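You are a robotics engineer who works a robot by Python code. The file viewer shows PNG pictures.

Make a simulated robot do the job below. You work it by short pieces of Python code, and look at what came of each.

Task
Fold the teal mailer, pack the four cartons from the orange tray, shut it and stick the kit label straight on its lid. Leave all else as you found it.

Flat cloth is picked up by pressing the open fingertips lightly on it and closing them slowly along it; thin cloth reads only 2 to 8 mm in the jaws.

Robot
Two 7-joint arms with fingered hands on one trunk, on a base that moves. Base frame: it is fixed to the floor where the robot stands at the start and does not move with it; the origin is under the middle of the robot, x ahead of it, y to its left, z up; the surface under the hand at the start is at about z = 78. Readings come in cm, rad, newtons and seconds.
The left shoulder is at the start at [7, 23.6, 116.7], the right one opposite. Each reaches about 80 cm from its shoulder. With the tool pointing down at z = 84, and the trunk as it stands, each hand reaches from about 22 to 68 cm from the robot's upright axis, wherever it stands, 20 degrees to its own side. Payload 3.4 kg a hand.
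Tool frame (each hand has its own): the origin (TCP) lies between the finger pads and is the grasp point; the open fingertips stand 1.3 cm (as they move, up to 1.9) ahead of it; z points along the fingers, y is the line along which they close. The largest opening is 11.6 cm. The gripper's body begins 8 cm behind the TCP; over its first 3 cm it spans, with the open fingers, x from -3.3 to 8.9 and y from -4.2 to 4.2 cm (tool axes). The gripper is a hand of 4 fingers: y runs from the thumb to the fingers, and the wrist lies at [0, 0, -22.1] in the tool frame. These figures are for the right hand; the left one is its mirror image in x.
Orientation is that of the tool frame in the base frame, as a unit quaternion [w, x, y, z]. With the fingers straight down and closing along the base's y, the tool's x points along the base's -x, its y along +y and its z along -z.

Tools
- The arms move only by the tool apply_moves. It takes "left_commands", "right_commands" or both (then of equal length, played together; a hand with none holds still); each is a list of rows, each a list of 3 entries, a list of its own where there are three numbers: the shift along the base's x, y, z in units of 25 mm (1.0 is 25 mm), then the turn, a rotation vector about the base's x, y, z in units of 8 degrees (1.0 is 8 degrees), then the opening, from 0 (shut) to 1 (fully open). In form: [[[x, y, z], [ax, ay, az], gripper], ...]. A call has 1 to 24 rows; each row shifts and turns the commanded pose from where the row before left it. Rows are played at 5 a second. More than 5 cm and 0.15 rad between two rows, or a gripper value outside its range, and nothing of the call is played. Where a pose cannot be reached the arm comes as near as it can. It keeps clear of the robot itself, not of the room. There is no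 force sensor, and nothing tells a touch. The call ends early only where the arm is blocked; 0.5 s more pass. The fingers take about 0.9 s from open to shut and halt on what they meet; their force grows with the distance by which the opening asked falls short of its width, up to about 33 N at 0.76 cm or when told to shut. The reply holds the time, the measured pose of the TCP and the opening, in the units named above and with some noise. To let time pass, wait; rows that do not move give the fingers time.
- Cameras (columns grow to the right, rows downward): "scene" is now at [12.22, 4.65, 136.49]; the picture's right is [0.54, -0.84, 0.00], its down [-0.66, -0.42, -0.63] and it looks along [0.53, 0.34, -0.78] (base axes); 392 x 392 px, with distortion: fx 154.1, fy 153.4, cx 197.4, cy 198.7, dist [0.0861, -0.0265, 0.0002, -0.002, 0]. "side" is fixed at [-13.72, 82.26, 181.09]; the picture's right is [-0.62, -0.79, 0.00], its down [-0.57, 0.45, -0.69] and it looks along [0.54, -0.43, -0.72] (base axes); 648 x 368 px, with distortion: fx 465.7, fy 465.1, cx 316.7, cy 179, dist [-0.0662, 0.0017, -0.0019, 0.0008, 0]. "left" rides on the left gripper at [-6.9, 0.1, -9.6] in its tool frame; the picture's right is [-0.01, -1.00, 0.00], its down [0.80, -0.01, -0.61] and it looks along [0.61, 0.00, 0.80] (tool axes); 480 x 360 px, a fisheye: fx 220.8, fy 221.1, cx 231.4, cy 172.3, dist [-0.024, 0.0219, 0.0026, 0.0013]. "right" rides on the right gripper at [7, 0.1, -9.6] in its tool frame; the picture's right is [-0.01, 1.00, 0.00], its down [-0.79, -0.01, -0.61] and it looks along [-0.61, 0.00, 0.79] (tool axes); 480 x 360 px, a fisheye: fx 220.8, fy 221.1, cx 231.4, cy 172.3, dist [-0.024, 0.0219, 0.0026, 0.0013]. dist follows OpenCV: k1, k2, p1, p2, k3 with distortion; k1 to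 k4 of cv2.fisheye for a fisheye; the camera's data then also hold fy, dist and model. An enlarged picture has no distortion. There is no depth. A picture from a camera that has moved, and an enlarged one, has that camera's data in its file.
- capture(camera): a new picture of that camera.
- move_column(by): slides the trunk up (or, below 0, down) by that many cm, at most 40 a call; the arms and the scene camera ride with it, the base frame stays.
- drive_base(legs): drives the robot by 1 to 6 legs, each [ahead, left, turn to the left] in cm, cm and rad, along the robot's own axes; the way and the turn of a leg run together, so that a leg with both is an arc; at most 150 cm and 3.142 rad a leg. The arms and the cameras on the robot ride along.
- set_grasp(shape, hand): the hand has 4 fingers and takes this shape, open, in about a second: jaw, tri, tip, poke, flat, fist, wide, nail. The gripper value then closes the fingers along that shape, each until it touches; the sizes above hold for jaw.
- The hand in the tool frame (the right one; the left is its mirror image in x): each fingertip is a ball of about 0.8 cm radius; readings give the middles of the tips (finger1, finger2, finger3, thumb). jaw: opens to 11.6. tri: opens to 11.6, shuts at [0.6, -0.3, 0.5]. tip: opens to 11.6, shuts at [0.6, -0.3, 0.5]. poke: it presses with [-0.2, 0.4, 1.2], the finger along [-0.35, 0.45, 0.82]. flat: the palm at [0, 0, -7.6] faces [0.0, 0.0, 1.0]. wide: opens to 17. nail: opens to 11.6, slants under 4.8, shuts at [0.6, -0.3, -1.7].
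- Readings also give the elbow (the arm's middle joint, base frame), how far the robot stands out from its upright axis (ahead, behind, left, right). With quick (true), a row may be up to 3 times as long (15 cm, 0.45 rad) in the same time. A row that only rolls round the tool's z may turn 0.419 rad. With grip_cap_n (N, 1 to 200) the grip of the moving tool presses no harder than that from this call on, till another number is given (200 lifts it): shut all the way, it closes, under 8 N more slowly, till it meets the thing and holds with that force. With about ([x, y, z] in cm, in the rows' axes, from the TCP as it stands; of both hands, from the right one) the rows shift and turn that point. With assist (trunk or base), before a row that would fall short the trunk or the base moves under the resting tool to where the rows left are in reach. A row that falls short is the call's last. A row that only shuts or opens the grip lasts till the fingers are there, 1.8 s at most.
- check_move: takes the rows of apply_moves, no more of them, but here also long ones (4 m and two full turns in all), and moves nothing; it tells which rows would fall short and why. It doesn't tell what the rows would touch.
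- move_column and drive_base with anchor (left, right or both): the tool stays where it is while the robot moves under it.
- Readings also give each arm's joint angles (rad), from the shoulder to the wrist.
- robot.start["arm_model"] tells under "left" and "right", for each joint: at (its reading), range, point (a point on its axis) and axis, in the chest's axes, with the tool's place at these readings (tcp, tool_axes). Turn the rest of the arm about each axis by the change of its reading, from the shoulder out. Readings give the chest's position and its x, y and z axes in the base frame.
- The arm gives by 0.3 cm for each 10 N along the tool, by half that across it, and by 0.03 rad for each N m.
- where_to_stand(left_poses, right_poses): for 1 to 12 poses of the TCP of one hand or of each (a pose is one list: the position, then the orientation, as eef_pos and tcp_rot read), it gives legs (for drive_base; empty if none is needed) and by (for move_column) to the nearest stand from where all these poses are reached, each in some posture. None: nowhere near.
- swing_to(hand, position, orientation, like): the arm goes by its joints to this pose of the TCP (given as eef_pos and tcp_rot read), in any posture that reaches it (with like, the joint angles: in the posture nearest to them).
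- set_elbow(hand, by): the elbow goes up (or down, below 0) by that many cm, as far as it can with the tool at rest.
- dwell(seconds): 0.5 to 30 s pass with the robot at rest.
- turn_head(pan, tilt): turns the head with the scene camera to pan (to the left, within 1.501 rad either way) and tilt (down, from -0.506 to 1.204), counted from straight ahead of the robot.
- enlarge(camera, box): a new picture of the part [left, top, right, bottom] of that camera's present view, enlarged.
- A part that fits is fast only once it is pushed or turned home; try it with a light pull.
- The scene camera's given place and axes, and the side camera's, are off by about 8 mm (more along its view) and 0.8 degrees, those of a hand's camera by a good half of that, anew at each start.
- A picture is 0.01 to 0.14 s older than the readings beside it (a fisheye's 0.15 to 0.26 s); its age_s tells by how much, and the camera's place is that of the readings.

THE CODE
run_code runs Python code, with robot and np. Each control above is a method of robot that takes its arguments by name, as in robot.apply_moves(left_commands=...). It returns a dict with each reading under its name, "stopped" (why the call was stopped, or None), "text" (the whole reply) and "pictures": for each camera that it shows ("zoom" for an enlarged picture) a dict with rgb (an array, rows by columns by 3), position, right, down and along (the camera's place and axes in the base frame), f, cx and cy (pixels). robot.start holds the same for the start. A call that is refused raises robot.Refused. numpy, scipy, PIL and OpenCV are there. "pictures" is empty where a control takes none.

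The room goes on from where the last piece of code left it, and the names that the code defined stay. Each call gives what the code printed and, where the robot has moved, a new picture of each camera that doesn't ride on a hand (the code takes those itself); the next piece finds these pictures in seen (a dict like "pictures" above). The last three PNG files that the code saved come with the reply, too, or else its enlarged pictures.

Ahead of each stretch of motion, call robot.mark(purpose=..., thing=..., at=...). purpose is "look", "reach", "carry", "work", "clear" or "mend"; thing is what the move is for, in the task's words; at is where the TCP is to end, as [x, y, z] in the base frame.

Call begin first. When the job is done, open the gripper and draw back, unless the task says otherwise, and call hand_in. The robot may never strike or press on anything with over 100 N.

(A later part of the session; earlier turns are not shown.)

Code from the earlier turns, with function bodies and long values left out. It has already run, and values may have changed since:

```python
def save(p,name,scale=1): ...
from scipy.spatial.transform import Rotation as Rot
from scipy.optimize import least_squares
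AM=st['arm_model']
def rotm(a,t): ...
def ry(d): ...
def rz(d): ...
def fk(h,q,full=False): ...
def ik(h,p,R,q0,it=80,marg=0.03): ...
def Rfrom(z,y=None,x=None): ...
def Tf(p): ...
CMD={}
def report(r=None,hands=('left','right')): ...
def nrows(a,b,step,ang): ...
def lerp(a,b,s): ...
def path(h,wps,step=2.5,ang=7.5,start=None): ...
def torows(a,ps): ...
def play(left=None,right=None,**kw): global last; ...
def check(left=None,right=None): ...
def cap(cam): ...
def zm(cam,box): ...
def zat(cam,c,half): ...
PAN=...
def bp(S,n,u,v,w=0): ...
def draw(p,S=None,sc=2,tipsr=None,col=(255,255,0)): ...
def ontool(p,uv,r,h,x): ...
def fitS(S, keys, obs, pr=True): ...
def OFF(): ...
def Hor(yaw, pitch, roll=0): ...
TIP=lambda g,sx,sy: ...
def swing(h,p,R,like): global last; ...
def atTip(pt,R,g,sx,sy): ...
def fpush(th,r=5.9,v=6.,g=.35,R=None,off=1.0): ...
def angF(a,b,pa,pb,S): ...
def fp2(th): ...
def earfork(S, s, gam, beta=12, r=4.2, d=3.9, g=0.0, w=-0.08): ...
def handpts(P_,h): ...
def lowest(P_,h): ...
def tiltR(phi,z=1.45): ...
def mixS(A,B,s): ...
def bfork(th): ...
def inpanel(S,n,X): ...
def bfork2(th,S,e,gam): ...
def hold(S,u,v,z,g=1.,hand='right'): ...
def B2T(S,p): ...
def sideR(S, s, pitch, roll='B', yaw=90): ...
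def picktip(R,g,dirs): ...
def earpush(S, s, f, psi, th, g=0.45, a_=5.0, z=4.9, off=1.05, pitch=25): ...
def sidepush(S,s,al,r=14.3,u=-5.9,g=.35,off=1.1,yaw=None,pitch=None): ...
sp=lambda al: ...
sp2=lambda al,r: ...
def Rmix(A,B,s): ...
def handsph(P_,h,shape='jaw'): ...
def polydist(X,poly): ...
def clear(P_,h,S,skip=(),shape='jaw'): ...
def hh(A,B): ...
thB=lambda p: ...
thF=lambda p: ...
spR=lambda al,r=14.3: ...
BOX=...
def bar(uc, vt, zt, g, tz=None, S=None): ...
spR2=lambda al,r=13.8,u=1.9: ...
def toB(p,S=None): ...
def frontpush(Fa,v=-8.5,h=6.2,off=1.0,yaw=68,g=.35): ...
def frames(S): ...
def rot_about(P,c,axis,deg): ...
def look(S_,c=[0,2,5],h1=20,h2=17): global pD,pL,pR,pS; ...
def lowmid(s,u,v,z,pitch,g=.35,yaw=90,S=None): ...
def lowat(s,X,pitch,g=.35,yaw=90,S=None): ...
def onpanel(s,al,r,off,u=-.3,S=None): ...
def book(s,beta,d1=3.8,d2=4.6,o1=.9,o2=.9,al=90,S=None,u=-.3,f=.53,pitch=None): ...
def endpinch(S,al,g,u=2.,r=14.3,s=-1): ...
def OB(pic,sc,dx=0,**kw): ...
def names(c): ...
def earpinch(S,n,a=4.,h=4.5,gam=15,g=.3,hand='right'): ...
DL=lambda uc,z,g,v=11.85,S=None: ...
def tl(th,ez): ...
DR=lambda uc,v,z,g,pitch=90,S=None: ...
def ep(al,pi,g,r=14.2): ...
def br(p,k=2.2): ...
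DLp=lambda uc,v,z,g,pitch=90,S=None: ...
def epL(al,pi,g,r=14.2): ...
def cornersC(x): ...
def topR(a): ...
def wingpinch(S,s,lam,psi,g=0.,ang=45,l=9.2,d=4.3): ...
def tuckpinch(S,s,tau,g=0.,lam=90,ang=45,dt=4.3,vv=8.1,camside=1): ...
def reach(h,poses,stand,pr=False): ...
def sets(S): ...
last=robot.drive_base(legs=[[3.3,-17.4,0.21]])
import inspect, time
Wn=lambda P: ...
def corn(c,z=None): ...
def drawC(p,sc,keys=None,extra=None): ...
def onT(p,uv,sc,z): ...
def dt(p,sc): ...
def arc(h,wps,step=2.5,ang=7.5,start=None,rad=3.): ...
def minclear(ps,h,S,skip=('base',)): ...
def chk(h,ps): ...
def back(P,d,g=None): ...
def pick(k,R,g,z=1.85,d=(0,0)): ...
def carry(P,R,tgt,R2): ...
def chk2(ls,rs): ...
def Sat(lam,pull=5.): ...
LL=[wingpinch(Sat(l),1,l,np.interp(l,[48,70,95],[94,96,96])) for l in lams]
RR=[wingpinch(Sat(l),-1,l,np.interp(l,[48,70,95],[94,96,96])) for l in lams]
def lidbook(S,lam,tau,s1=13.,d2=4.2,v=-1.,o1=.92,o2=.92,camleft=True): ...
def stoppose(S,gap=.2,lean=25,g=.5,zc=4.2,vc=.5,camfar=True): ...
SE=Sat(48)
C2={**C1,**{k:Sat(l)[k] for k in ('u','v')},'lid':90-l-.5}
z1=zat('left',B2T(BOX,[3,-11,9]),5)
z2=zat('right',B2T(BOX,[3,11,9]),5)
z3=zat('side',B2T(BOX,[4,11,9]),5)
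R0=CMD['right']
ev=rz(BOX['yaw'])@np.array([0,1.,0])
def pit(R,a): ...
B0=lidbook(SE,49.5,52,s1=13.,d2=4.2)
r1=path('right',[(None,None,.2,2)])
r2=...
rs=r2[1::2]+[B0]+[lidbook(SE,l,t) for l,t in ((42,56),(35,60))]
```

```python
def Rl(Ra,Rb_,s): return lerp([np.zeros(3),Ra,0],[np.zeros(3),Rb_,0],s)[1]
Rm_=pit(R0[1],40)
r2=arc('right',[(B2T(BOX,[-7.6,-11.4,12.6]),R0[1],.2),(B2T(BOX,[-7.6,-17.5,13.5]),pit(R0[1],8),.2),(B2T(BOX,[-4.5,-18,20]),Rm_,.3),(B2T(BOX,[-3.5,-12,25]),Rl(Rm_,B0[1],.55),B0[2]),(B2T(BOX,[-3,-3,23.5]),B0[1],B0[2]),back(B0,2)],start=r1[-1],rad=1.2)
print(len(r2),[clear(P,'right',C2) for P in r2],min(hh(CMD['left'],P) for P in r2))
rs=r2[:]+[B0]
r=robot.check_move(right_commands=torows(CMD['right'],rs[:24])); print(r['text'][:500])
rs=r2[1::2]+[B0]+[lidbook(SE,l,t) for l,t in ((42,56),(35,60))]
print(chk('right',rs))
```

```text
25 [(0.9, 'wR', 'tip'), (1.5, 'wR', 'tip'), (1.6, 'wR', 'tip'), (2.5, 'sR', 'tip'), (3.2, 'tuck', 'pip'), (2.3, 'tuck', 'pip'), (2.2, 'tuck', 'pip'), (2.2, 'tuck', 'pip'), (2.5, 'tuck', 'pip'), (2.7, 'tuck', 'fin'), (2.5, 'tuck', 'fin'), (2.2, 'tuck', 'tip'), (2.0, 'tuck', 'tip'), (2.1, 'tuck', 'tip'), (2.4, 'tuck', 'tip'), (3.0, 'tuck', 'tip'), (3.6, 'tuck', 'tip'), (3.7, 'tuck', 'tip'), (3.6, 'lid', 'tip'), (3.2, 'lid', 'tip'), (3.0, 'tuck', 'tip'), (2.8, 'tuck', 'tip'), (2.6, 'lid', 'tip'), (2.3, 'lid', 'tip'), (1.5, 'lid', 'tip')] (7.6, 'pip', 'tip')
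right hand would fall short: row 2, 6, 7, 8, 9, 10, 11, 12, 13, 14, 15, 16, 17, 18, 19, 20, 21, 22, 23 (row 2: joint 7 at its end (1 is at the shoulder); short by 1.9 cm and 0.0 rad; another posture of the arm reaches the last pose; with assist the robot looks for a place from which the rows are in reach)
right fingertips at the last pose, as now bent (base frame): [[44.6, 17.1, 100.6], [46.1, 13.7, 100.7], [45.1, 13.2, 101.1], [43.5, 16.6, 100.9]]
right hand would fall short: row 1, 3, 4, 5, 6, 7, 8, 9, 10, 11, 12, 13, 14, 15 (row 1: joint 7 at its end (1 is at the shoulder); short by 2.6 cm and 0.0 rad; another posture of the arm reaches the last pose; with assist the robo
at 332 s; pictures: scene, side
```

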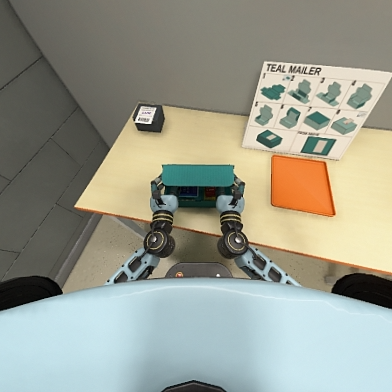

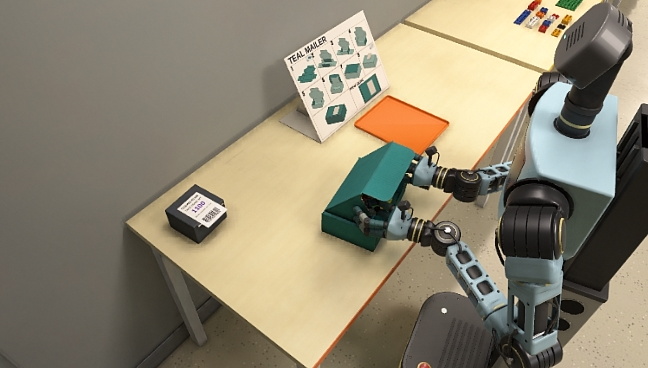

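```python
q=np.array(last['right_joint angles']); pA,RA=fk('right',q)[:2]; q2_=q.copy(); q2_[6]-=.2; pB,RB_=fk('right',q2_)[:2]
print('q7 -0.2 => tool rotvec',np.degrees(Rot.from_matrix(RA.T@RB_).as_rotvec()).round(1))
q=np.array(last['left_joint angles']); pA,RA=fk('left',q)[:2]; q2_=q.copy(); q2_[6]-=.2; pB,RB_=fk('left',q2_)[:2]
print('left q7 -0.2 => tool rotvec',np.degrees(Rot.from_matrix(RA.T@RB_).as_rotvec()).round(1))
print((rz(-BOX['yaw'])@R0[1]).round(2))
```

```text
q7 -0.2 => tool rotvec [  0.    0.  -11.5]
left q7 -0.2 => tool rotvec [ 0.   0.  11.5]
[[ 0.05 -0.05  1.  ]
 [-0.05 -1.   -0.05]
 [ 1.   -0.05 -0.05]]
at 332 s; pictures: none, as the robot has not moved
```

```python
def PR_(pitch,roll,s=-1,yaw=0):
    R=Rfrom([1,0,0],x=[0,0,1] if s<0 else [0,0,-1])
    return rz(BOX['yaw']+yaw)@ry(pitch)@R@rz(s*roll)
print(np.degrees(Rot.from_matrix(PR_(101,90).T@B0[1]).magnitude()), np.degrees(Rot.from_matrix(PR_(3,0).T@R0[1]).magnitude()))
r1=path('right',[(R0[0]+[0,0,.25],R0[1]@rz(-3),.22,2)])
r2=arc('right',[(B2T(BOX,[-7.4,-11.4,13.3]),PR_(3,20),.25),(B2T(BOX,[-7.2,-17.5,14.5]),PR_(10,45),.25),(B2T(BOX,[-4.,-17.5,21]),PR_(42,70),.3),(B2T(BOX,[-3.2,-11,24.5]),PR_(75,85),B0[2]),(B2T(BOX,[-3,-3,23.3]),B0[1],B0[2]),back(B0,2)],start=r1[-1],rad=1.2)
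print(len(r2),[clear(P,'right',C2) for P in r2],min(hh(CMD['left'],P) for P in r2))
r=robot.check_move(right_commands=torows(CMD['right'],(r1+r2)[:24])); print(r['text'][:400])
rs=r2[1::2]+[B0]+[lidbook(SE,l,t) for l,t in ((42,56),(35,60))]
print(chk('right',rs))
```

```text
3.801837719569303 4.000000000000006
22 [(0.8, 'wR', 'tip'), (1.2, 'wR', 'tip'), (1.7, 'wR', 'tip'), (1.4, 'wR', 'tip'), (1.7, 'wR', 'tip'), (2.9, 'wR', 'tip'), (3.2, 'wR', 'tip'), (3.3, 'wR', 'tip'), (3.4, 'tuck', 'fin'), (3.0, 'tuck', 'fin'), (3.0, 'tuck', 'fin'), (3.0, 'tuck', 'fin'), (2.0, 'tuck', 'tip'), (1.4, 'tuck', 'tip'), (1.5, 'tuck', 'tip'), (2.3, 'tuck', 'tip'), (3.0, 'tuck', 'tip'), (3.1, 'tuck', 'tip'), (3.2, 'tuck', 'tip'), (2.8, 'lid', 'tip'), (2.2, 'lid', 'tip'), (1.5, 'lid', 'tip')] (7.6, 'pip', 'tip')
right hand would fall short: row 9, 10, 11, 12, 13, 14, 15, 16, 17, 18, 19, 20, 21, 22, 23 (row 9: joint 4 at its end (1 is at the shoulder); short by 1.2 cm and 0.122 rad; another posture of the arm reaches the last pose; with assist the robot looks for a place from which the rows are in reach)
right fingertips at the last pose, as now bent (base frame): [[44.3, 19.0, 99.0], [45.8, 15.5, 99.1], [
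right hand would fall short: row 4, 5, 6, 7, 8, 9, 10, 11, 12, 13, 14 (row 4: joint 4 at its end (1 is at the shoulder); short by 2.5 cm and 0.244 rad; another posture of the arm reaches the last pose; with assist the robot looks
at 332 s; pictures: scene, side
```

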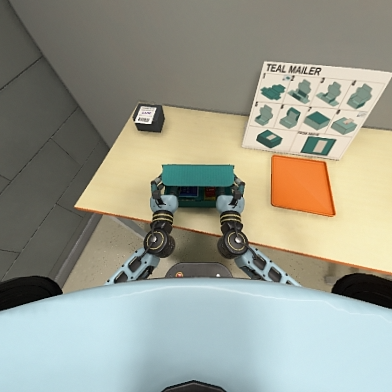

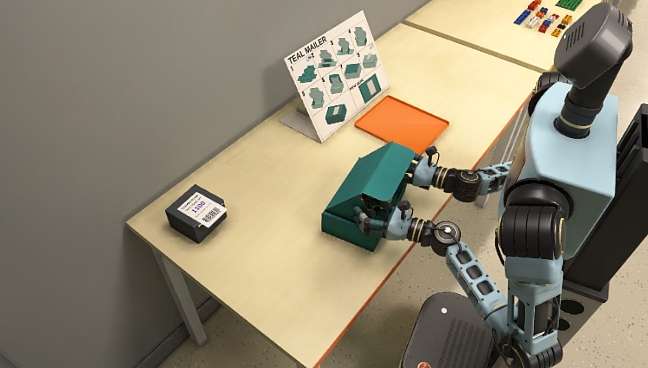

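```python
q=np.array(last['right_joint angles'])
for q4 in (2.175,2.3,2.45,2.51):
    qq=q.copy(); qq[3]=q4; T_,R_,Ps_,As_=fk('right',qq,True); print(q4,np.linalg.norm(T_-22.1*R_[:,2]-Ps_[1]).round(1))
STAND=np.array([-27,-16.8,38.9]); SH={h:STAND+rz(12)@fk(h,np.array(last[h+'_joint angles']),True)[2][1] for h in ('left','right')}; print(SH,toB(SH['left']),toB(SH['right']))
sw=lambda P,h: round(float(np.linalg.norm(P[0]-22.1*P[1][:,2]-SH[h])),1)
print([sw(P,'right') for P in r2])
def track(h,ps,q0=None):
    q=np.array(last[h+'_joint angles'] if q0 is None else q0); out=[]
    for P in ps:
        q,e1,e2=ik(h,rz(-12)@(P[0]-STAND),rz(-12)@P[1],q,it=30,marg=0); out.append((round(e1+.2*e2,1),q.round(2)))
    return out
r2=arc('right',[(B2T(BOX,[-7.2,-11.6,13.2]),PR_(2,20,yaw=4),.25),(B2T(BOX,[-6.2,-17,14]),PR_(4,40,yaw=22),.25),(B2T(BOX,[-2.5,-17,20]),PR_(22,60,yaw=45),.3),(B2T(BOX,[-2.5,-11,24.3]),PR_(60,62,yaw=40),B0[2]),(B2T(BOX,[-3,-3,23.3]),B0[1],B0[2]),back(B0,2)],start=r1[-1],rad=1.2)
print([sw(P,'right') for P in r2]); print(len(r2),[clear(P,'right',C2) for P in r2],min(hh(CMD['left'],P) for P in r2))
r=robot.check_move(right_commands=torows(CMD['right'],(r1+r2)[:24])); print(r['text'][:400])
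```

```text
2.175 32.0
2.3 28.9
2.45 25.1
2.51 23.6
{'left': array([-25.2395099 ,   7.52764385,  38.9600068 ]), 'right': array([-15.42398607, -38.65070156,  38.88995647])} [-38.32237538  22.46170896  38.9600068 ] [-37.25129315 -24.73613925  38.88995647]
[31.0, 29.8, 28.4, 26.8, 25.1, 23.6, 21.4, 19.1, 17.8, 17.2, 17.6, 18.9, 21.1, 23.6, 26.6, 29.5, 32.9, 36.3, 39.4, 42.8, 45.8, 47.1]
[31.1, 29.8, 28.5, 27.3, 26.4, 25.8, 25.1, 24.0, 23.4, 23.1, 23.4, 23.5, 22.5, 22.5, 23.5, 25.2, 27.7, 30.6, 33.4, 36.5, 39.8, 43.0, 45.9, 47.1]
24 [(0.9, 'wR', 'tip'), (1.0, 'wR', 'tip'), (1.6, 'wR', 'tip'), (1.5, 'wR', 'tip'), (1.5, 'wR', 'tip'), (2.1, 'wR', 'tip'), (2.8, 'wR', 'tip'), (2.9, 'wR', 'tip'), (3.1, 'wR', 'tip'), (3.3, 'wR', 'tip'), (3.5, 'tuck', 'tip'), (3.2, 'tuck', 'tip'), (2.2, 'tuck', 'tip'), (1.4, 'tuck', 'tip'), (1.3, 'tuck', 'tip'), (1.9, 'tuck', 'tip'), (2.7, 'tuck', 'tip'), (2.2, 'tuck', 'tip'), (2.3, 'tuck', 'tip'), (2.6, 'tuck', 'tip'), (2.9, 'tuck', 'tip'), (2.8, 'tuck', 'tip'), (2.2, 'lid', 'tip'), (1.5, 'lid', 'tip')] (7.6, 'pip', 'tip')
right hand would fall short: row 11, 12, 14, 15, 16, 17, 18, 19, 20, 21, 22, 23, 24 (row 11: joint 4 at its end (1 is at the shoulder); short by 0.8 cm and 0.052 rad; another posture of the arm reaches the last pose; with assist the robot looks for a place from which the rows are in reach)
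right fingertips at the last pose, as now bent (base frame): [[45.1, 15.9, 101.0], [46.8, 12.5, 100.9], [45.7
at 332 s; pictures: scene, side
```

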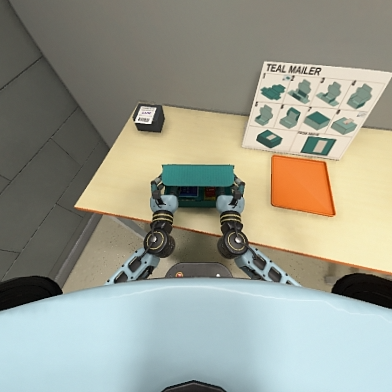

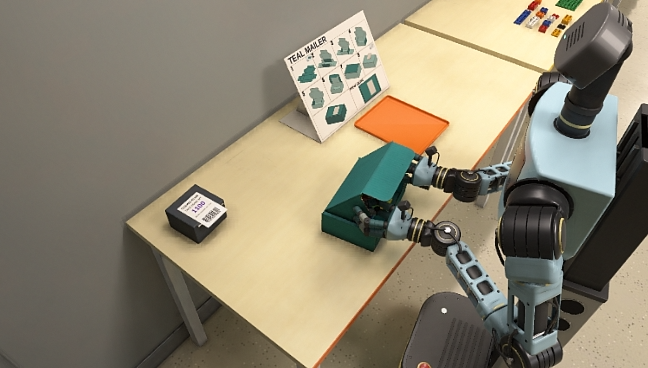

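```python
r2=arc('right',[(B2T(BOX,[-7.0,-11.8,13.0]),PR_(1,20,yaw=6),.25),(B2T(BOX,[-5.2,-16.5,13.5]),PR_(1,40,yaw=32),.25),(B2T(BOX,[-1.5,-16.5,19.5]),PR_(15,55,yaw=62),.3),(B2T(BOX,[-1.8,-11.5,24]),PR_(55,50,yaw=58),B0[2]),(B2T(BOX,[-3,-3,23.3]),B0[1],B0[2]),back(B0,2)],start=r1[-1],rad=1.2)
print([sw(P,'right') for P in r2]); print(len(r2),[clear(P,'right',C2) for P in r2],min(hh(CMD['left'],P) for P in r2))
r=robot.check_move(right_commands=torows(CMD['right'],(r1+r2)[:24])); print(r['text'][:300])
rs=r2[1::2]+[B0]+[lidbook(SE,l,t) for l,t in ((42,56),(35,60))]
print(chk('right',rs))
for o in track('right',r1+r2+[B0]+[lidbook(SE,l,t) for l,t in ((42,56),(35,60),(35,80),(35,108),(27,110),(19,108))])[::2]: print(o)
```

```text
[31.2, 30.1, 28.9, 28.2, 27.9, 27.9, 28.3, 28.3, 28.2, 28.5, 29.1, 30.2, 30.2, 28.6, 27.5, 27.2, 27.6, 28.7, 30.3, 32.4, 34.9, 37.4, 40.2, 43.2, 45.9, 47.1]
26 [(0.8, 'wR', 'tip'), (0.9, 'wR', 'tip'), (1.4, 'F', 'fin'), (1.3, 'sR', 'fin'), (1.0, 'sR', 'fin'), (1.1, 'wR', 'tip'), (1.8, 'wR', 'tip'), (2.2, 'wR', 'tip'), (2.4, 'wR', 'tip'), (2.6, 'wR', 'tip'), (2.9, 'wR', 'tip'), (3.2, 'wR', 'tip'), (3.1, 'tuck', 'tip'), (2.3, 'tuck', 'tip'), (1.6, 'tuck', 'tip'), (1.4, 'tuck', 'tip'), (1.7, 'tuck', 'tip'), (2.5, 'tuck', 'tip'), (2.2, 'tuck', 'tip'), (1.9, 'tuck', 'tip'), (2.1, 'tuck', 'tip'), (2.4, 'tuck', 'tip'), (2.8, 'tuck', 'tip'), (2.7, 'lid', 'tip'), (2.2, 'lid', 'tip'), (1.5, 'lid', 'tip')] (7.6, 'pip', 'tip')
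right hand would fall short: row 9, 10, 11, 12, 17, 18, 19, 20, 21, 22, 23, 24 (row 9: joint 7 at its end (1 is at the shoulder); short by 0.8 cm and 0.087 rad; another posture of the arm reaches the last pose; with assist the robot looks for a place from which the rows are in reach)
right fingertip
right hand would fall short: row 4, 5, 6, 9, 10, 11, 12, 13, 14, 15, 16 (row 4: joint 7 at its end (1 is at the shoulder); short by 1.0 cm and 0.14 rad; another posture of the arm reaches the last pose; with assist the robot looks
(np.float64(0.0), array([-0.55,  0.12, -0.58,  2.15, -1.61, -0.63,  2.99]))
(np.float64(0.0), array([-0.56,  0.27, -0.63,  2.21, -1.59, -0.68,  2.91]))
(np.float64(0.0), array([-0.55,  0.55, -0.71,  2.3 , -1.57, -0.79,  2.81]))
(np.float64(0.0), array([-0.62,  0.77, -0.53,  2.34, -1.6 , -0.59,  2.92]))
(np.float64(1.3), array([-0.4 ,  1.22, -0.66,  2.34, -1.57, -0.66,  3.  ]))
(np.float64(0.0), array([-0.69,  0.35,  0.15,  2.33, -1.46,  0.58,  2.61]))
(np.float64(0.0), array([-0.63,  1.12,  0.09,  2.29, -0.75,  0.29,  2.29]))
(np.float64(0.0), array([-0.44,  1.5 ,  0.02,  2.25, -0.47,  0.33,  2.23]))
(np.float64(0.0), array([-0.39,  2.03,  0.05,  2.36, -0.01,  0.13,  2.21]))
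(np.float64(0.0), array([-0.33,  2.48,  0.16,  2.35,  0.12,  0.15,  2.52]))
(np.float64(4.2), array([-0.31,  2.57,  0.29,  2.25, -0.1 ,  0.34,  3.  ]))
(np.float64(10.8), array([-0.33,  2.57,  0.34,  2.12,  0.01,  0.53,  3.  ]))
(np.float64(16.6), array([-0.36,  2.57,  0.37,  2.  ,  0.04,  0.7 ,  3.  ]))
(np.float64(22.1), array([-0.42,  2.57,  0.39,  1.88,  0.04,  0.85,  3.  ]))
(np.float64(24.0), array([-0.49,  2.57,  0.38,  1.89,  0.08,  0.74,  3.  ]))
(np.float64(27.0), array([-0.29,  2.57,  0.39,  2.24,  0.4 ,  0.3 ,  3.  ]))
(np.float64(16.3), array([-1.15,  2.57,  1.14,  2.32,  0.95, -1.43,  2.19]))
(np.float64(28.0), array([-1.15,  2.57,  0.97,  2.46,  0.56, -1.8 ,  2.54]))
at 332 s; pictures: scene, side
```

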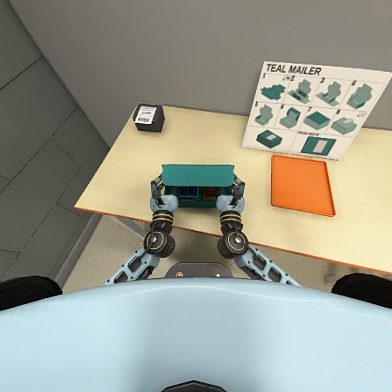

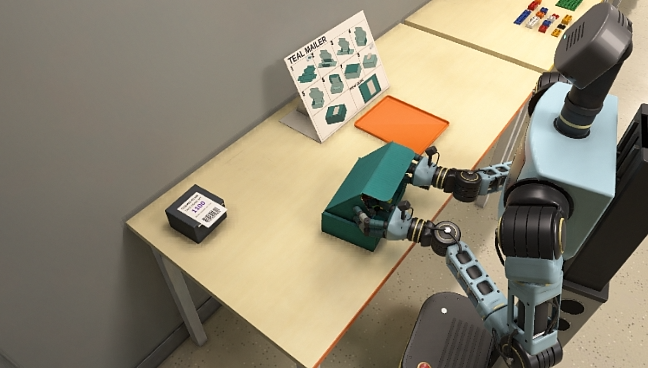

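```python
from scipy.interpolate import CubicSpline
def FKT(h,q):
    T_,R_,Ps_,As_=fk(h,q,True); Rz=rz(12); return STAND+Rz@T_,Rz@R_,STAND+Ps_@Rz.T
def panels(S_,names): 
    F=frames(S_); return [(F[n][0],F[n][1],PAN[n][3]) for n in names]
def dists(X,r_,PN): return np.min([polydist((X-t)@R,poly) for R,t,poly in PN],0)-r_-.1
def jplan(h,q0,Pg,qg0,PN,gfun,other=None,nk=4,N=22,init=None,cmin=1.3,it=25,ends=(.7,1.)):
    lim=np.array(AM[h]['range']); qg,e1,e2=ik(h,rz(-12)@(Pg[0]-STAND),rz(-12)@Pg[1],qg0,it=60)
    ts=np.linspace(0,1,nk+2); ss=np.linspace(0,1,N+1)
    x0=np.array([q0+(qg-q0)*t for t in ts[1:-1]]) if init is None else init
    if other is not None: Y,r2_,_=handsph(other[0],other[1])
    def Q(x): return CubicSpline(ts,np.r_[[q0],x.reshape(nk,7),[qg]],bc_type='natural')(ss)
    def f(x):
        qs=Q(x); XX=[];rr=[];PP=[];out=[]
        for s,q in zip(ss,qs):
            p,R,Ps_=FKT(h,q); X,r_,_=handsph([p,R,gfun(s)],h); XX.append(X); PP.append(np.r_[p,p-10*R[:,2],p+5*R[:,0]])
        XX=np.array(XX); n=XX.shape[1]; d=dists(XX.reshape(-1,3),np.tile(r_,len(ss)),PN).reshape(len(ss),n)
        need=np.minimum(cmin,np.minimum(ends[0]+ss*5,ends[1]+(1-ss)*5))[:,None]
        out.append(3*np.clip(need-d,0,None)[1:-1].ravel())
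        out.append(2*np.clip(1.0-(XX[:,:,2]-r_),0,None).max(1))
        if other is not None: out.append(np.clip(4-(np.linalg.norm(XX[:,:,None]-Y[None,None],axis=3)-r_[None,:,None]-r2_).min((1,2)),0,None))
        mg=np.minimum(.15,ss*.8)[:,None]
        out.append(25*np.clip(qs-(lim[:,1]-mg),0,None)[1:].ravel()); out.append(25*np.clip((lim[:,0]+mg)-qs,0,None)[1:].ravel())
        out.append(10*np.clip(qs[:,5]+.7,0,None))
        out.append(3*np.diff(qs,axis=0).ravel()); out.append(.25*np.diff(np.array(PP),axis=0).ravel())
        return np.concatenate(out)
    s=least_squares(f,x0.ravel(),max_nfev=it,diff_step=1e-3)
    qs=Q(s.x); return qs,[[*FKT(h,q)[:2],gfun(t)] for t,q in zip(ss,qs)],s
t0=time.time()
PN=panels(C2,['F','lid','tuck','wR','oR','sR','iR'])
qR=np.array(last['right_joint angles'])
gf=lambda s: float(np.interp(s,[0,.4,.8,1],[.22,.25,B0[2],B0[2]]))
ra=arc('right',[(B2T(BOX,[-7.6,-11.2,13]),PR_(3,20,yaw=-6),.2),(B2T(BOX,[-12,-10,17]),PR_(20,50,yaw=-15),.25),(B2T(BOX,[-11,-7,23.5]),PR_(55,85,yaw=-15),.35),back(B0,2)],start=r1[-1],rad=1.5)
tr=track('right',ra); print([o[0] for o in tr],[sw(P,'right') for P in ra]); print(tr[-1])
init=np.array([tr[int(len(tr)*t)][1] for t in (.2,.4,.6,.8)])
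qs,PS_,sol=jplan('right',qR,back(B0,2),[.7,.6,-.8,1.7,1.2,-1.4,1.1],PN,gf,(CMD['left'],'left'),init=init,it=15)
print(time.time()-t0,sol.cost)
for q,P in zip(qs,PS_): print(q.round(2),toB(P[0]).round(1),clear(P,'right',C2))
```

```text
[np.float64(0.0), np.float64(0.0), np.float64(0.0), np.float64(0.0), np.float64(0.0), np.float64(0.0), np.float64(0.0), np.float64(0.0), np.float64(1.1), np.float64(2.0), np.float64(1.9), np.float64(0.8), np.float64(0.0), np.float64(3.3), np.float64(7.4), np.float64(12.1), np.float64(17.6), np.float64(23.3), np.float64(30.8), np.float64(39.2), np.float64(46.2)] [31.5, 30.7, 29.6, 28.1, 26.8, 25.8, 25.3, 24.0, 22.8, 22.2, 22.2, 22.9, 24.1, 25.9, 28.1, 30.7, 33.7, 36.6, 40.0, 43.5, 47.1]
(np.float64(46.2), array([ 0.9 , -0.4 ,  0.09,  1.58, -1.59, -2.01, -0.6 ]))
12.65998363494873 86.18199650661458
[-0.34  0.38 -0.78  2.17 -1.39 -0.94  3.01] [ -2.1 -11.   12.2] (0.9, 'wR', 'tip')
[-0.38  0.35 -0.8   2.22 -1.37 -1.01  2.81] [ -3.8 -11.   12.3] (0.9, 'wR', 'tip')
[-0.42  0.32 -0.83  2.27 -1.36 -1.08  2.61] [ -5.4 -11.2  12.5] (1.1, 'wR', 'tip')
[-0.45  0.3  -0.86  2.31 -1.36 -1.15  2.42] [ -6.8 -11.5  12.8] (1.3, 'wR', 'tip')
[-0.46  0.28 -0.89  2.34 -1.37 -1.23  2.24] [ -7.9 -11.9  13.2] (1.6, 'wR', 'tip')
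[-0.45  0.26 -0.93  2.36 -1.39 -1.31  2.06] [ -8.8 -12.4  13.9] (2.1, 'wR', 'tip')
[-0.43  0.24 -0.96  2.36 -1.42 -1.39  1.9 ] [ -9.4 -12.8  14.9] (2.5, 'tuck', 'tip')
[-0.4   0.21 -1.    2.37 -1.46 -1.48  1.72] [-10.  -13.1  16. ] (2.2, 'tuck', 'tip')
[-0.37  0.16 -1.04  2.36 -1.5  -1.56  1.53] [-10.5 -13.2  17.1] (2.1, 'tuck', 'tip')
[-0.35  0.09 -1.06  2.36 -1.52 -1.63  1.31] [-11.1 -12.8  18. ] (1.9, 'tuck', 'tip')
[-0.34 -0.02 -1.08  2.36 -1.52 -1.69  1.05] [-11.5 -12.   18.8] (1.5, 'tuck', 'tip')
[-0.34 -0.12 -1.09  2.36 -1.51 -1.74  0.79] [-11.7 -11.1  19.6] (1.4, 'tuck', 'tip')
[-0.31 -0.21 -1.07  2.37 -1.47 -1.78  0.54] [-11.4 -10.7  20.1] (1.5, 'tuck', 'tip')
[-0.27 -0.26 -1.02  2.37 -1.42 -1.81  0.34] [-10.3 -11.   20.4] (1.5, 'tuck', 'tip')
[-0.18 -0.24 -0.93  2.37 -1.34 -1.83  0.21] [ -8.3 -12.5  20.6] (1.2, 'tuck', 'tip')
[-0.05 -0.17 -0.83  2.35 -1.22 -1.85  0.15] [ -5.2 -14.5  21.3] (1.3, 'tuck', 'fin')
[ 0.12 -0.06 -0.76  2.32 -1.04 -1.86  0.16] [ -1.  -15.5  22.8] (1.6, 'tuck', 'pip')
[ 0.33  0.04 -0.73  2.26 -0.78 -1.85  0.23] [  3.8 -14.   25. ] (2.2, 'lid', 'pip')
[ 0.57  0.13 -0.78  2.15 -0.39 -1.83  0.36] [ 7.5 -8.6 26.4] (4.7, 'lid', 'pip')
[ 0.84  0.19 -0.93  2.01  0.1  -1.79  0.53] [ 8.  -1.  24.8] (4.4, 'lid', 'pip')
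[ 1.13  0.22 -1.14  1.84  0.69 -1.74  0.73] [ 4.8  3.1 20.6] (0.9, 'lid', 'fin')
[ 1.44  0.24 -1.41  1.65  1.33 -1.68  0.96] [ 0.4  1.5 18.1] (-0.4, 'tuck', 'fin')
[ 1.76  0.25 -1.69  1.45  2.01 -1.62  1.2 ] [-2.4 -1.  21.6] (1.5, 'lid', 'tip')
at 332 s; pictures: none, as the robot has not moved
```

```python
def jplan2(h,q0,Pg,qg0,PN,gfun,other=None,nk=4,N=20,init=None,cmin=1.3,it=25,ends=(.7,1.),wc=.4,q6=0):
    lim=np.array(AM[h]['range']); qg,e1,e2=ik(h,rz(-12)@(Pg[0]-STAND),rz(-12)@Pg[1],qg0,it=60)
    ts=np.linspace(0,1,nk+2); ss=np.linspace(0,1,N+1)
    x0=np.array([q0+(qg-q0)*t for t in ts[1:]]) if init is None else init
    if other is not None: Y,r2_,_=handsph(other[0],other[1])
    def Q(x): return CubicSpline(ts,np.r_[[q0],x.reshape(nk+1,7)],bc_type='natural')(ss)
    def f(x):
        qs=Q(x); XX=[];PP=[];out=[];EL=[]
        for s,q in zip(ss,qs):
            p,R,Ps_=FKT(h,q); X,r_,_=handsph([p,R,gfun(s)],h); XX.append(X); PP.append(np.r_[p,p-10*R[:,2],p+5*R[:,0]]); EL.append(Ps_[3])
        out+=[8*(p-Pg[0]),80*Rot.from_matrix(R@Pg[1].T).as_rotvec()]
        XX=np.array(XX); n=XX.shape[1]; d=dists(XX.reshape(-1,3),np.tile(r_,len(ss)),PN).reshape(len(ss),n)
        need=np.minimum(cmin,np.minimum(ends[0]+ss*5,ends[1]+(1-ss)*5))[:,None]
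        out.append(4*np.clip(need-d,0,None)[1:-1].ravel())
        out.append(2*np.clip(1.0-(XX[:,:,2]-r_),0,None).max(1))
        if other is not None: out.append(np.clip(4-(np.linalg.norm(XX[:,:,None]-Y[None,None],axis=3)-r_[None,:,None]-r2_).min((1,2)),0,None))
        mg=np.minimum(.15,ss*.8)[:,None]
        out.append(25*np.clip(qs-(lim[:,1]-mg),0,None)[1:].ravel()); out.append(25*np.clip((lim[:,0]+mg)-qs,0,None)[1:].ravel())
        if q6: out.append(10*np.clip(qs[:,5]+q6,0,None))
        out.append(3*np.diff(qs,axis=0).ravel()); out.append(wc*np.diff(np.array(PP),axis=0).ravel())
        return np.concatenate(out)
    s=least_squares(f,x0.ravel(),max_nfev=it,diff_step=1e-3)
    qs=Q(s.x); return qs,[[*FKT(h,q)[:2],gfun(t)] for t,q in zip(ss,qs)],s
B0r=lidbook(SE,49.5,52,s1=13.,d2=4.2,camleft=False)
t0=time.time(); RES={}
for nm_,Pg,qg0 in (('camright',back(B0r,2),[.3,.5,-.6,1.7,-1.8,1.4,1.1]),):
    qs,PS_,sol=jplan2('right',qR,Pg,qg0,PN,gf,(CMD['left'],'left'),it=30); RES[nm_]=(qs,PS_,sol)
    print(nm_,time.time()-t0,sol.cost)
    for q,P in zip(qs,PS_): print(q.round(2),toB(P[0]).round(1),clear(P,'right',C2),FKT('right',q)[2][3].round(0))
    print(chk('right',PS_[1:]))
```

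```text
camright 32.9044771194458 50.9185083790277
[-0.34  0.38 -0.78  2.17 -1.39 -0.94  3.01] [ -2.1 -11.   12.2] (0.9, 'wR', 'tip') [-20. -48.  14.]
[-0.18  0.46 -1.04  2.1  -1.52 -1.1   2.97] [-4.8 -6.9 12.6] (0.8, 'wR', 'fin') [-16. -49.  13.]
[-0.02  0.55 -1.29  2.04 -1.65 -1.23  2.92] [-7.8 -4.5 13.3] (1.5, 'F', 'fin') [-13. -50.  14.]
[ 0.17  0.64 -1.52  2.01 -1.78 -1.31  2.83] [-10.4  -3.3  14.6] (1.4, 'tuck', 'tip') [ -8. -51.  16.]
[ 0.38  0.73 -1.7   2.02 -1.91 -1.29  2.7 ] [-12.1  -2.3  16.8] (1.2, 'tuck', 'tip') [ -4. -53.  18.]
[ 0.63  0.82 -1.84  2.08 -2.02 -1.16  2.51] [-13.2  -0.8  19.8] (1.2, 'tuck', 'tip') [ -0. -54.  22.]
[ 0.88  0.91 -1.92  2.17 -2.1  -0.95  2.31] [-13.7   1.1  22.4] (1.2, 'tuck', 'fin') [  2. -55.  26.]
[ 1.14  0.97 -1.96  2.26 -2.12 -0.68  2.15] [-13.4   2.9  24.2] (1.4, 'tuck', 'pip') [  4. -56.  30.]
[ 1.36  0.99 -1.96  2.32 -2.05 -0.39  2.06] [-11.9   4.3  25.3] (1.1, 'tuck', 'pip') [  5. -56.  34.]
[ 1.55  0.95 -1.92  2.34 -1.88 -0.1   2.08] [-9.9  5.4 25.9] (2.5, 'tuck', 'pip') [  7. -55.  37.]
[ 1.68  0.87 -1.86  2.29 -1.64  0.18  2.16] [-7.9  6.1 25.7] (2.7, 'tuck', 'tip') [  8. -53.  40.]
[ 1.77  0.74 -1.81  2.16 -1.36  0.46  2.22] [-6.4  6.6 25.1] (2.0, 'tuck', 'tip') [  9. -50.  43.]
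[ 1.81  0.57 -1.76  1.93 -1.1   0.77  2.18] [-5.3  6.9 24.3] (1.5, 'tuck', 'tip') [ 11. -46.  44.]
[ 1.79  0.38 -1.74  1.62 -0.89  1.1   1.99] [-4.1  6.9 23.7] (1.3, 'tuck', 'tip') [ 11. -41.  44.]
[ 1.75  0.19 -1.75  1.27 -0.74  1.41  1.71] [-3.5  6.7 23.7] (1.3, 'tuck', 'tip') [ 11. -35.  43.]
[ 1.71  0.03 -1.77  0.96 -0.64  1.67  1.41] [-3.3  6.3 24.1] (1.4, 'tuck', 'tip') [ 11. -31.  42.]
[ 1.69 -0.07 -1.79  0.78 -0.61  1.83  1.17] [-3.3  5.4 24.3] (1.3, 'tuck', 'tip') [ 10. -29.  42.]
[ 1.71 -0.08 -1.82  0.77 -0.64  1.87  1.04] [-3.1  4.2 24.1] (1.2, 'lid', 'tip') [ 10. -28.  42.]
[ 1.76 -0.02 -1.85  0.91 -0.71  1.8   1.01] [-2.6  2.7 23.3] (1.3, 'tuck', 'tip') [ 10. -30.  43.]
[ 1.84  0.09 -1.87  1.15 -0.82  1.67  1.05] [-2.2  0.8 22.3] (1.6, 'lid', 'tip') [ 11. -33.  45.]
[ 1.92  0.22 -1.9   1.44 -0.95  1.5   1.12] [-2.4 -1.  21.6] (1.5, 'lid', 'tip') [ 11. -36.  48.]
every row is in reach
at 332 s; pictures: scene, side
```

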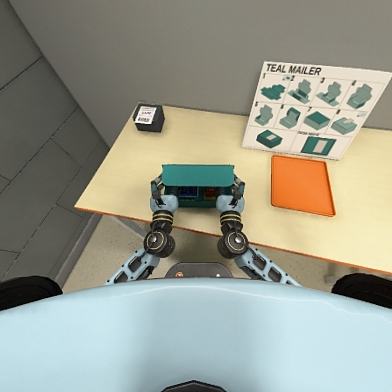

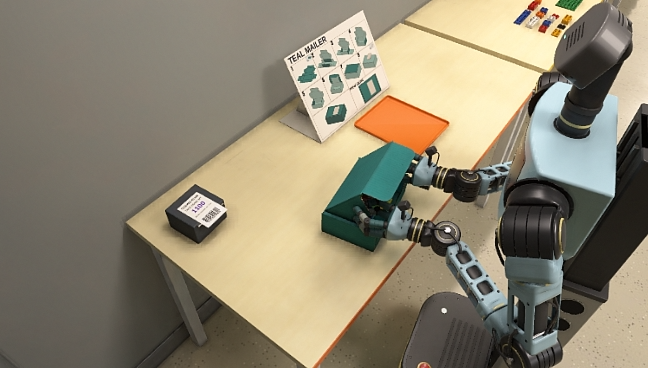

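```python
def okrows(h,ps):
    t=robot.check_move(**{h+'_commands':torows(CMD[h],ps)})['text']; return t.startswith('every'),t.split('\n')[0][:170]
def mk(a):
    return arc('right',[(B2T(BOX,[-7.2,-11.3,13.1]),PR_(-1,a[0],yaw=-2),.25),(B2T(BOX,[-11.8,a[1],16.5]),PR_(a[2],a[3],yaw=a[4]),.25),(B2T(BOX,[-11.3,a[5],24]),PR_(a[6],a[7],yaw=a[4]),.3),(B2T(BOX,[-3.5,a[8],25]),PR_(a[9],80,yaw=a[4]*.6),B0[2]),back(B0,2)],start=r1[-1],rad=1.5)
for a in ([20,-9,-8,40,-8,-6,-3,60,-2,45],[20,-10,0,45,-15,-7,12,65,-3,55],[20,-8,-5,45,-5,-4,10,65,-1.5,55]):
    ra=mk(a); t0=time.time()
    ps=(r1+ra); idx=np.unique(np.round(np.linspace(1,len(ps)-1,24)).astype(int))
    print(len(ra),okrows('right',[ps[i] for i in idx]),round(time.time()-t0,2),min(sw(P,'right') for P in ra),minclear(ra[2:],'right',C2),min(hh(CMD['left'],P) for P in ra))
```

```text
24 (False, "right hand would fall short: row 9, 10, 11, 12, 13, 14, 15, 16, 17, 18, 19, 20, 21, 22, 23, 24 (row 9: the arm would meet the robot's body; short by 1.2 cm and 0.052 rad;") 1.03 24.9 (4, (0.7, 'tuck', 'tip'), array([-11.6,  -7.7,  19.8])) (7.3, 'wrist', 'body')
23 (False, "right hand would fall short: row 9, 10, 11, 12, 13, 14, 15, 16, 17, 18, 19, 20, 21, 22, 23, 24 (row 9: the arm would meet the robot's body; short by 2.2 cm and 0.105 rad;") 0.65 25.3 (5, (0.5, 'tuck', 'tip'), array([-11.6,  -8.5,  20.2])) (7.2, 'wrist', 'wrist')
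23 (False, "right hand would fall short: row 9, 10, 11, 12, 13, 14, 15, 16, 17, 18, 19, 20, 21, 22, 23, 24 (row 9: the arm would meet the robot's body; short by 1.6 cm and 0.087 rad;") 0.84 24.7 (2, (0.5, 'tuck', 'tip'), array([-10.3,  -9.1,  15.4])) (6.9, 'wrist', 'body')
at 332 s; pictures: scene, side
```

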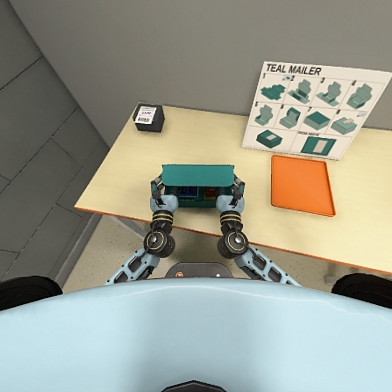

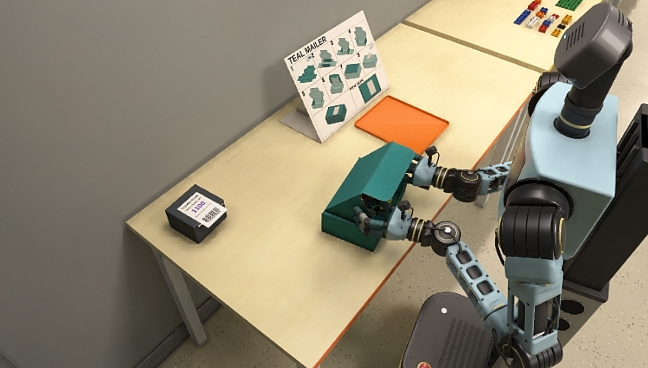

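```python
PUSH=6.5; dP=rz(BOX['yaw'])@np.array([PUSH,0,0])
SF={**C2,'u':C2['u']+dP[0],'v':C2['v']+dP[1]}
sh=lambda P,d:[P[0]+d,P[1],P[2]]
Lp=sh(CMD['left'],dP); Rp0=sh(CMD['right'],dP)
B0=lidbook(SF,49.5,52)
r1=[[Rp0[0]+[0,0,.12],Rp0[1]@rz(-1.5),.11],[Rp0[0]+[0,0,.25],Rp0[1]@rz(-3),.22]]
def mk(a):
    return arc('right',[(B2T(SF,[-7.4,-11.4,13.0]),PR_(2,a[0],yaw=0),.25),(B2T(SF,[-12.2,a[1],16.2]),PR_(a[2],a[3],yaw=a[4]),.25),(B2T(SF,[-12.,a[5],23.8]),PR_(a[6],a[7],yaw=a[4]),.3),(B2T(SF,[-4.5,a[8],24.6]),PR_(a[9],85,yaw=a[4]*.5),B0[2]),back(B0,2)],start=r1[-1],rad=1.3)
def ok2(ls,rs,n=24):
    m=max(len(ls),len(rs)); ls=ls+[ls[-1]]*(m-len(ls)); rs=rs+[rs[-1]]*(m-len(rs))
    idx=np.unique(np.round(np.linspace(0,m-1,min(m,n))).astype(int))
    t=robot.check_move(left_commands=torows(CMD['left'],[ls[i] for i in idx]),right_commands=torows(CMD['right'],[rs[i] for i in idx]))['text']
    return t.startswith('every'),t.split('fingertips')[0][:330]
for a in ([15,-10,10,35,-8,-7,40,60,-2,85],[15,-10,20,40,-12,-7,50,70,-2,88],[15,-9,5,35,-5,-5,30,60,-1.5,80]):
    ra=mk(a)
    print(len(ra),ok2([Lp],[Rp0]+ra+[B0]),min(sw(P,'right') for P in ra),[clear(P,'right',SF)[0] for P in ra],min(hh(Lp,P) for P in ra))
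```

```text
20 (False, "right hand would fall short: row 12, 13, 14, 15, 16, 17, 18, 19, 20, 21, 22 (row 12: the arm would meet the robot's body; short by 1.0 cm and 0.122 rad; another posture of the arm reaches the last pose; with assist the robot looks for a place from which the rows are in reach)\nleft ") 23.6 [1.0, 1.6, 2.4, 1.5, 1.8, 1.7, 1.5, 1.8, 2.5, 3.4, 3.3, 3.0, 2.9, 2.8, 2.8, 3.2, 3.6, 3.0, 2.0, 1.5] (7.6, 'pip', 'tip')
21 (False, "right hand would fall short: row 12, 13, 14, 15, 16, 17, 18, 19, 20, 21, 22, 23 (row 12: the arm would meet the robot's body; short by 0.5 cm and 0.052 rad; another posture of the arm reaches the last pose; with assist the robot looks for a place from which the rows are in reach)\nleft ") 24.5 [1.0, 1.6, 2.2, 2.0, 1.4, 1.3, 1.2, 1.3, 1.7, 2.0, 2.6, 3.4, 3.5, 3.1, 3.0, 3.1, 3.3, 3.7, 2.9, 2.0, 1.5] (7.6, 'pip', 'tip')
21 (False, "right hand would fall short: row 13, 14, 15, 16, 17, 18, 19, 20, 21, 22, 23 (row 13: the arm would meet the robot's body; short by 0.9 cm and 0.105 rad; another posture of the arm reaches the last pose; with assist the robot looks for a place from which the rows are in reach)\nleft ") 24.6 [1.0, 1.6, 2.2, 1.2, 1.5, 1.8, 1.6, 2.0, 2.8, 3.4, 3.0, 2.6, 2.4, 2.3, 2.4, 2.8, 3.2, 3.2, 2.7, 2.0, 1.5] (7.6, 'pip', 'tip')
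at 332 s; pictures: scene, side
```

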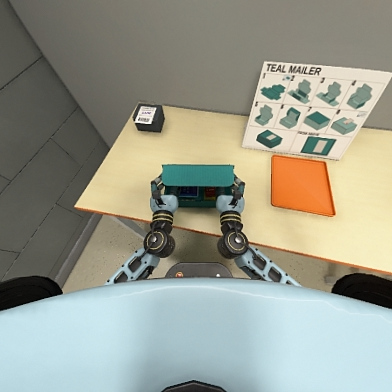

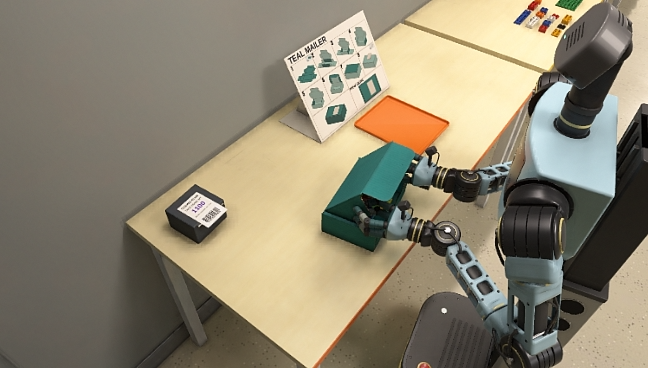

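```python
def mk2(r_a,r_b,r_c,p_b,p_c,y_b,y_c,p_d=75,r_d=85):
    return arc('right',[(B2T(SF,[-7.2,-11.5,13.0]),PR_(2,r_a,yaw=0),.25),(B2T(SF,[-6.6,-17.3,14.2]),PR_(p_b,r_b,yaw=y_b),.25),(B2T(SF,[-2.5,-17.3,20.5]),PR_(p_c,r_c,yaw=y_c),.3),(B2T(SF,[-2.5,-11,24.3]),PR_(p_d,r_d,yaw=y_c*.5),B0[2]),(B2T(SF,[-2.8,-3,23.3]),B0[1],B0[2]),back(B0,2)],start=r1[-1],rad=1.2)
t0=time.time()
for a in ([15,30,55,12,50,0,0],[10,15,30,15,55,0,0,85,60],[15,30,55,12,45,-10,-15],[15,30,50,10,45,10,15,75,70],[10,15,20,20,60,-8,-10,90,55],[20,45,75,10,42,0,0]):
    ra=mk2(*a)
    o=ok2([Lp],[Rp0]+ra+[B0]); print(a,len(ra),o[0],o[1][27:150],min(sw(P,'right') for P in ra),minclear(ra[1:],'right',SF)[:2])
```

```text
[15, 30, 55, 12, 50, 0, 0] 21 True  23.6 (11, (1.0, 'tuck', 'tip'))
[10, 15, 30, 15, 55, 0, 0, 85, 60] 22 True  23.7 (5, (1.2, 'tuck', 'pip'))
[15, 30, 55, 12, 45, -10, -15] 22 False : row 14, 15, 16, 17, 18, 19, 20, 21, 22, 23, 24 (row 14: the arm would meet the robot's body; short by 1.5 cm and 0.157 ra 25.4 (6, (0.5, 'tuck', 'pip'))
[15, 30, 50, 10, 45, 10, 15, 75, 70] 20 False : row 8, 9, 10 (row 8: joint 4 at its end (1 is at the shoulder); short by 0.5 cm and 0.052 rad; another posture of the arm 23.4 (1, (1.3, 'wR', 'tip'))
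[10, 15, 20, 20, 60, -8, -10, 90, 55] 24 True  24.9 (5, (0.6, 'tuck', 'pip'))
[20, 45, 75, 10, 42, 0, 0] 22 True  23.7 (2, (1.0, 'wR', 'tip'))
at 332 s; pictures: scene, side
```

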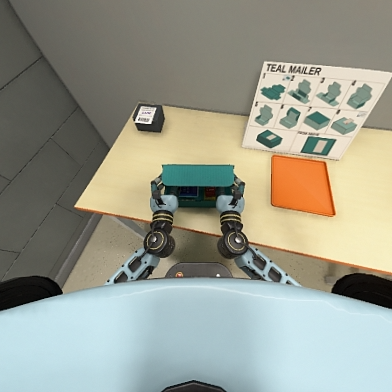

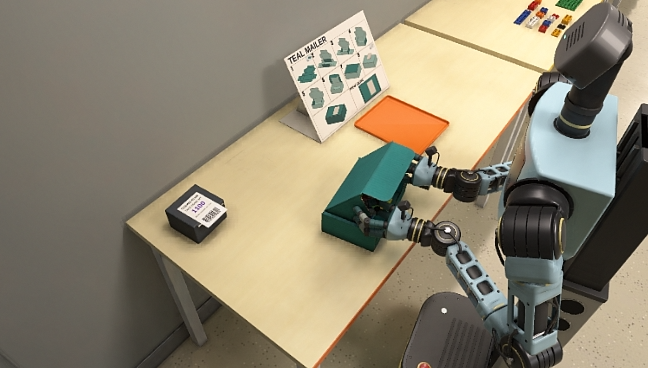

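```python
PUSH=8; dP=rz(BOX['yaw'])@np.array([PUSH,0,0])
SF={**C2,'u':C2['u']+dP[0],'v':C2['v']+dP[1]}
Lp=sh(CMD['left'],dP); Rp0=sh(CMD['right'],dP); B0=lidbook(SF,49.5,52)
r1=[[Rp0[0]+[0,0,.12],Rp0[1]@rz(-1.5),.11],[Rp0[0]+[0,0,.25],Rp0[1]@rz(-3),.22]]
ra=mk2(15,30,50,12,50,0,0,80,80)
print(ok2([Lp],[Rp0]+ra+[B0]),min(sw(P,'right') for P in ra),minclear(ra[1:],'right',SF))
print(ok2([Lp],[Rp0]+ra[1::2]+[B0]+[lidbook(SF,l,t,v=-3) for l,t in ((42,56),(35,60),(35,80),(35,108),(27,110),(22,108))]))
l1=[[Lp[0]+[0,0,.12],Lp[1]@rz(1.5),.11],[Lp[0]+[0,0,.25],Lp[1]@rz(3),.22]]
for lean,rl in ((25,15),(20,25),(15,10)):
    ST=stoppose(SF,lean=lean)
    la=arc('left',[(B2T(SF,[-7.2,11.5,13.0]),PR_(2,15,1),.25),(B2T(SF,[-6.4,17.3,14.0]),PR_(12,20,1),.25),(B2T(SF,[2,17.5,14]),PR_(50,rl,1,yaw=-15),.35),(B2T(SF,[11.8,11,11]),Rl(PR_(50,rl,1,yaw=-15),ST[1],.85),.5),(ST[0]+rz(SF['yaw'])@[1.2,0,0],ST[1],.5)],start=l1[-1],rad=1.3)
    print(lean,len(la),ok2([Lp]+la+[ST],[Rp0]),min(sw(P,'left') for P in la),max(sw(P,'left') for P in la),minclear(la[1:],'left',SF),min(hh(P,B0) for P in la))
```

```text
(True, 'every row is in reach\nleft ') 24.9 (11, (1.1, 'tuck', 'tip'), array([  5.5, -14.6,  22.1]))
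(True, 'every row is in reach\nleft ')
25 21 (False, 'left hand would fall short: row 19, 20, 21, 22, 23 (row 19: the arm is stretched; short by 0.5 cm and 0.0 rad; no clear posture reaches the last pose from here; it does with the base 10.0 cm ahead and 0.0 to the left; it does with the tool turned by [0.192, -0.436, 0.227] rad about the base axes; with assist the robot looks for ') 27.6 61.4 (11, (-0.6, 'wL', 'tip'), array([14.9, 14.2, 12.5])) (6.3, 'box', 'fin')
20 22 (False, 'left hand would fall short: row 20, 21, 22, 23, 24 (row 20: the arm is stretched; short by 1.2 cm and 0.017 rad; no clear posture reaches the last pose from here; it does with the base 10.0 cm ahead and 0.0 to the left; it does with the tool turned by [0.209, -0.454, 0.175] rad about the base axes; with assist the robot looks fo') 27.6 61.6 (12, (-0.8, 'wL', 'tip'), array([15.5, 13.9, 12.3])) (5.4, 'box', 'pip')
15 20 (False, 'left hand would fall short: row 18, 19, 20, 21, 22 (row 18: the arm is stretched; short by 1.1 cm and 0.017 rad; no clear posture reaches the last pose from here; it does with the base 10.0 cm ahead and 0.0 to the left; it does with the tool turned by [0.209, -0.454, 0.14] rad about the base axes; with assist the robot looks for') 27.6 61.9 (10, (-0.6, 'wL', 'pip'), array([14.1, 14.8, 12.7])) (4.6, 'box', 'pip')
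at 332 s; pictures: scene, side
```

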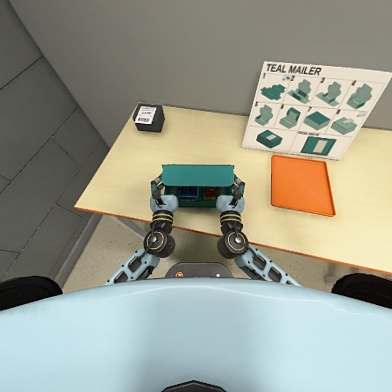

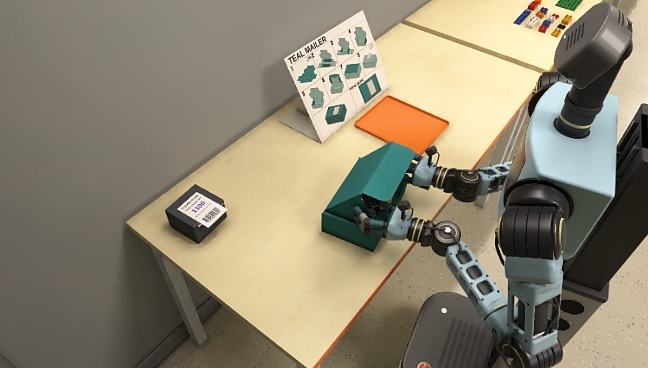

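```python
def stoppose(S,gap=.15,lean=20,fw=10,g=.45,zc=5.0,vc=.5):
    z=np.array([0,-np.sin(np.radians(lean)),-np.cos(np.radians(lean))]); R=ry(-fw)@Rfrom(z,x=[-1,0,0])
    n=-R[:,0]; hinge=np.array([7.8,vc,7.87]); c=np.array([0,vc,zc]); c[0]=7.8+(.13+gap+.93+1.9-n[2]*(zc-7.87))/n[0]
    R=rz(S['yaw'])@R; return [B2T(S,c)-.5*R[:,2],R,g]
PUSH=7.5; dP=rz(BOX['yaw'])@np.array([PUSH,0,0])
SF={**C2,'u':C2['u']+dP[0],'v':C2['v']+dP[1]}
Lp=sh(CMD['left'],dP); Rp0=sh(CMD['right'],dP); B0=lidbook(SF,49.5,52)
r1=[[Rp0[0]+[0,0,.12],Rp0[1]@rz(-1.5),.11],[Rp0[0]+[0,0,.25],Rp0[1]@rz(-3),.22]]
ra=mk2(15,30,50,12,50,0,0,80,80)
print(ok2([Lp],[Rp0]+ra+[B0]),min(sw(P,'right') for P in ra),minclear(ra[1:],'right',SF))
l1=[[Lp[0]+[0,0,.12],Lp[1]@rz(1.5),.11],[Lp[0]+[0,0,.25],Lp[1]@rz(3),.22]]
def mkL(S_,ST,start):
    Rm=PR_(45,15,1,yaw=-12)
    return arc('left',[(B2T(S_,[-7.2,11.5,13.0]),PR_(2,15,1),.25),(B2T(S_,[-6.4,17.8,14.0]),PR_(12,20,1),.25),(B2T(S_,[5,19,13.5]),Rm,.3),(B2T(S_,[12.8,13,11]),Rl(Rm,ST[1],.7),.45),(ST[0]+rz(S_['yaw'])@[1.2,2,2],ST[1],.45),(ST[0]+rz(S_['yaw'])@[.8,0,0],ST[1],.45)],start=start,rad=1.3)
ST=stoppose(SF); la=mkL(SF,ST,l1[-1])
print(toB(ST[0],SF).round(1),clear(ST,'left',SF),len(la),ok2([Lp]+la+[ST],[Rp0]),min(sw(P,'left') for P in la),max(sw(P,'left') for P in la),minclear(la[1:-1],'left',SF),min(hh(P,B0) for P in la))
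```

```text
(True, 'every row is in reach\nleft ') 24.5 (11, (1.1, 'tuck', 'tip'), array([  5. , -14.6,  22.1]))
[11.4  0.7  5.5] (0.0, 'B', 'pip') 19 (True, 'every row is in reach\nleft ') 27.5 57.7 (1, (1.1, 'wL', 'tip'), array([ 0.6, 13.8, 13.4])) (3.0, 'wrist', 'cam')
at 332 s; pictures: scene, side
```

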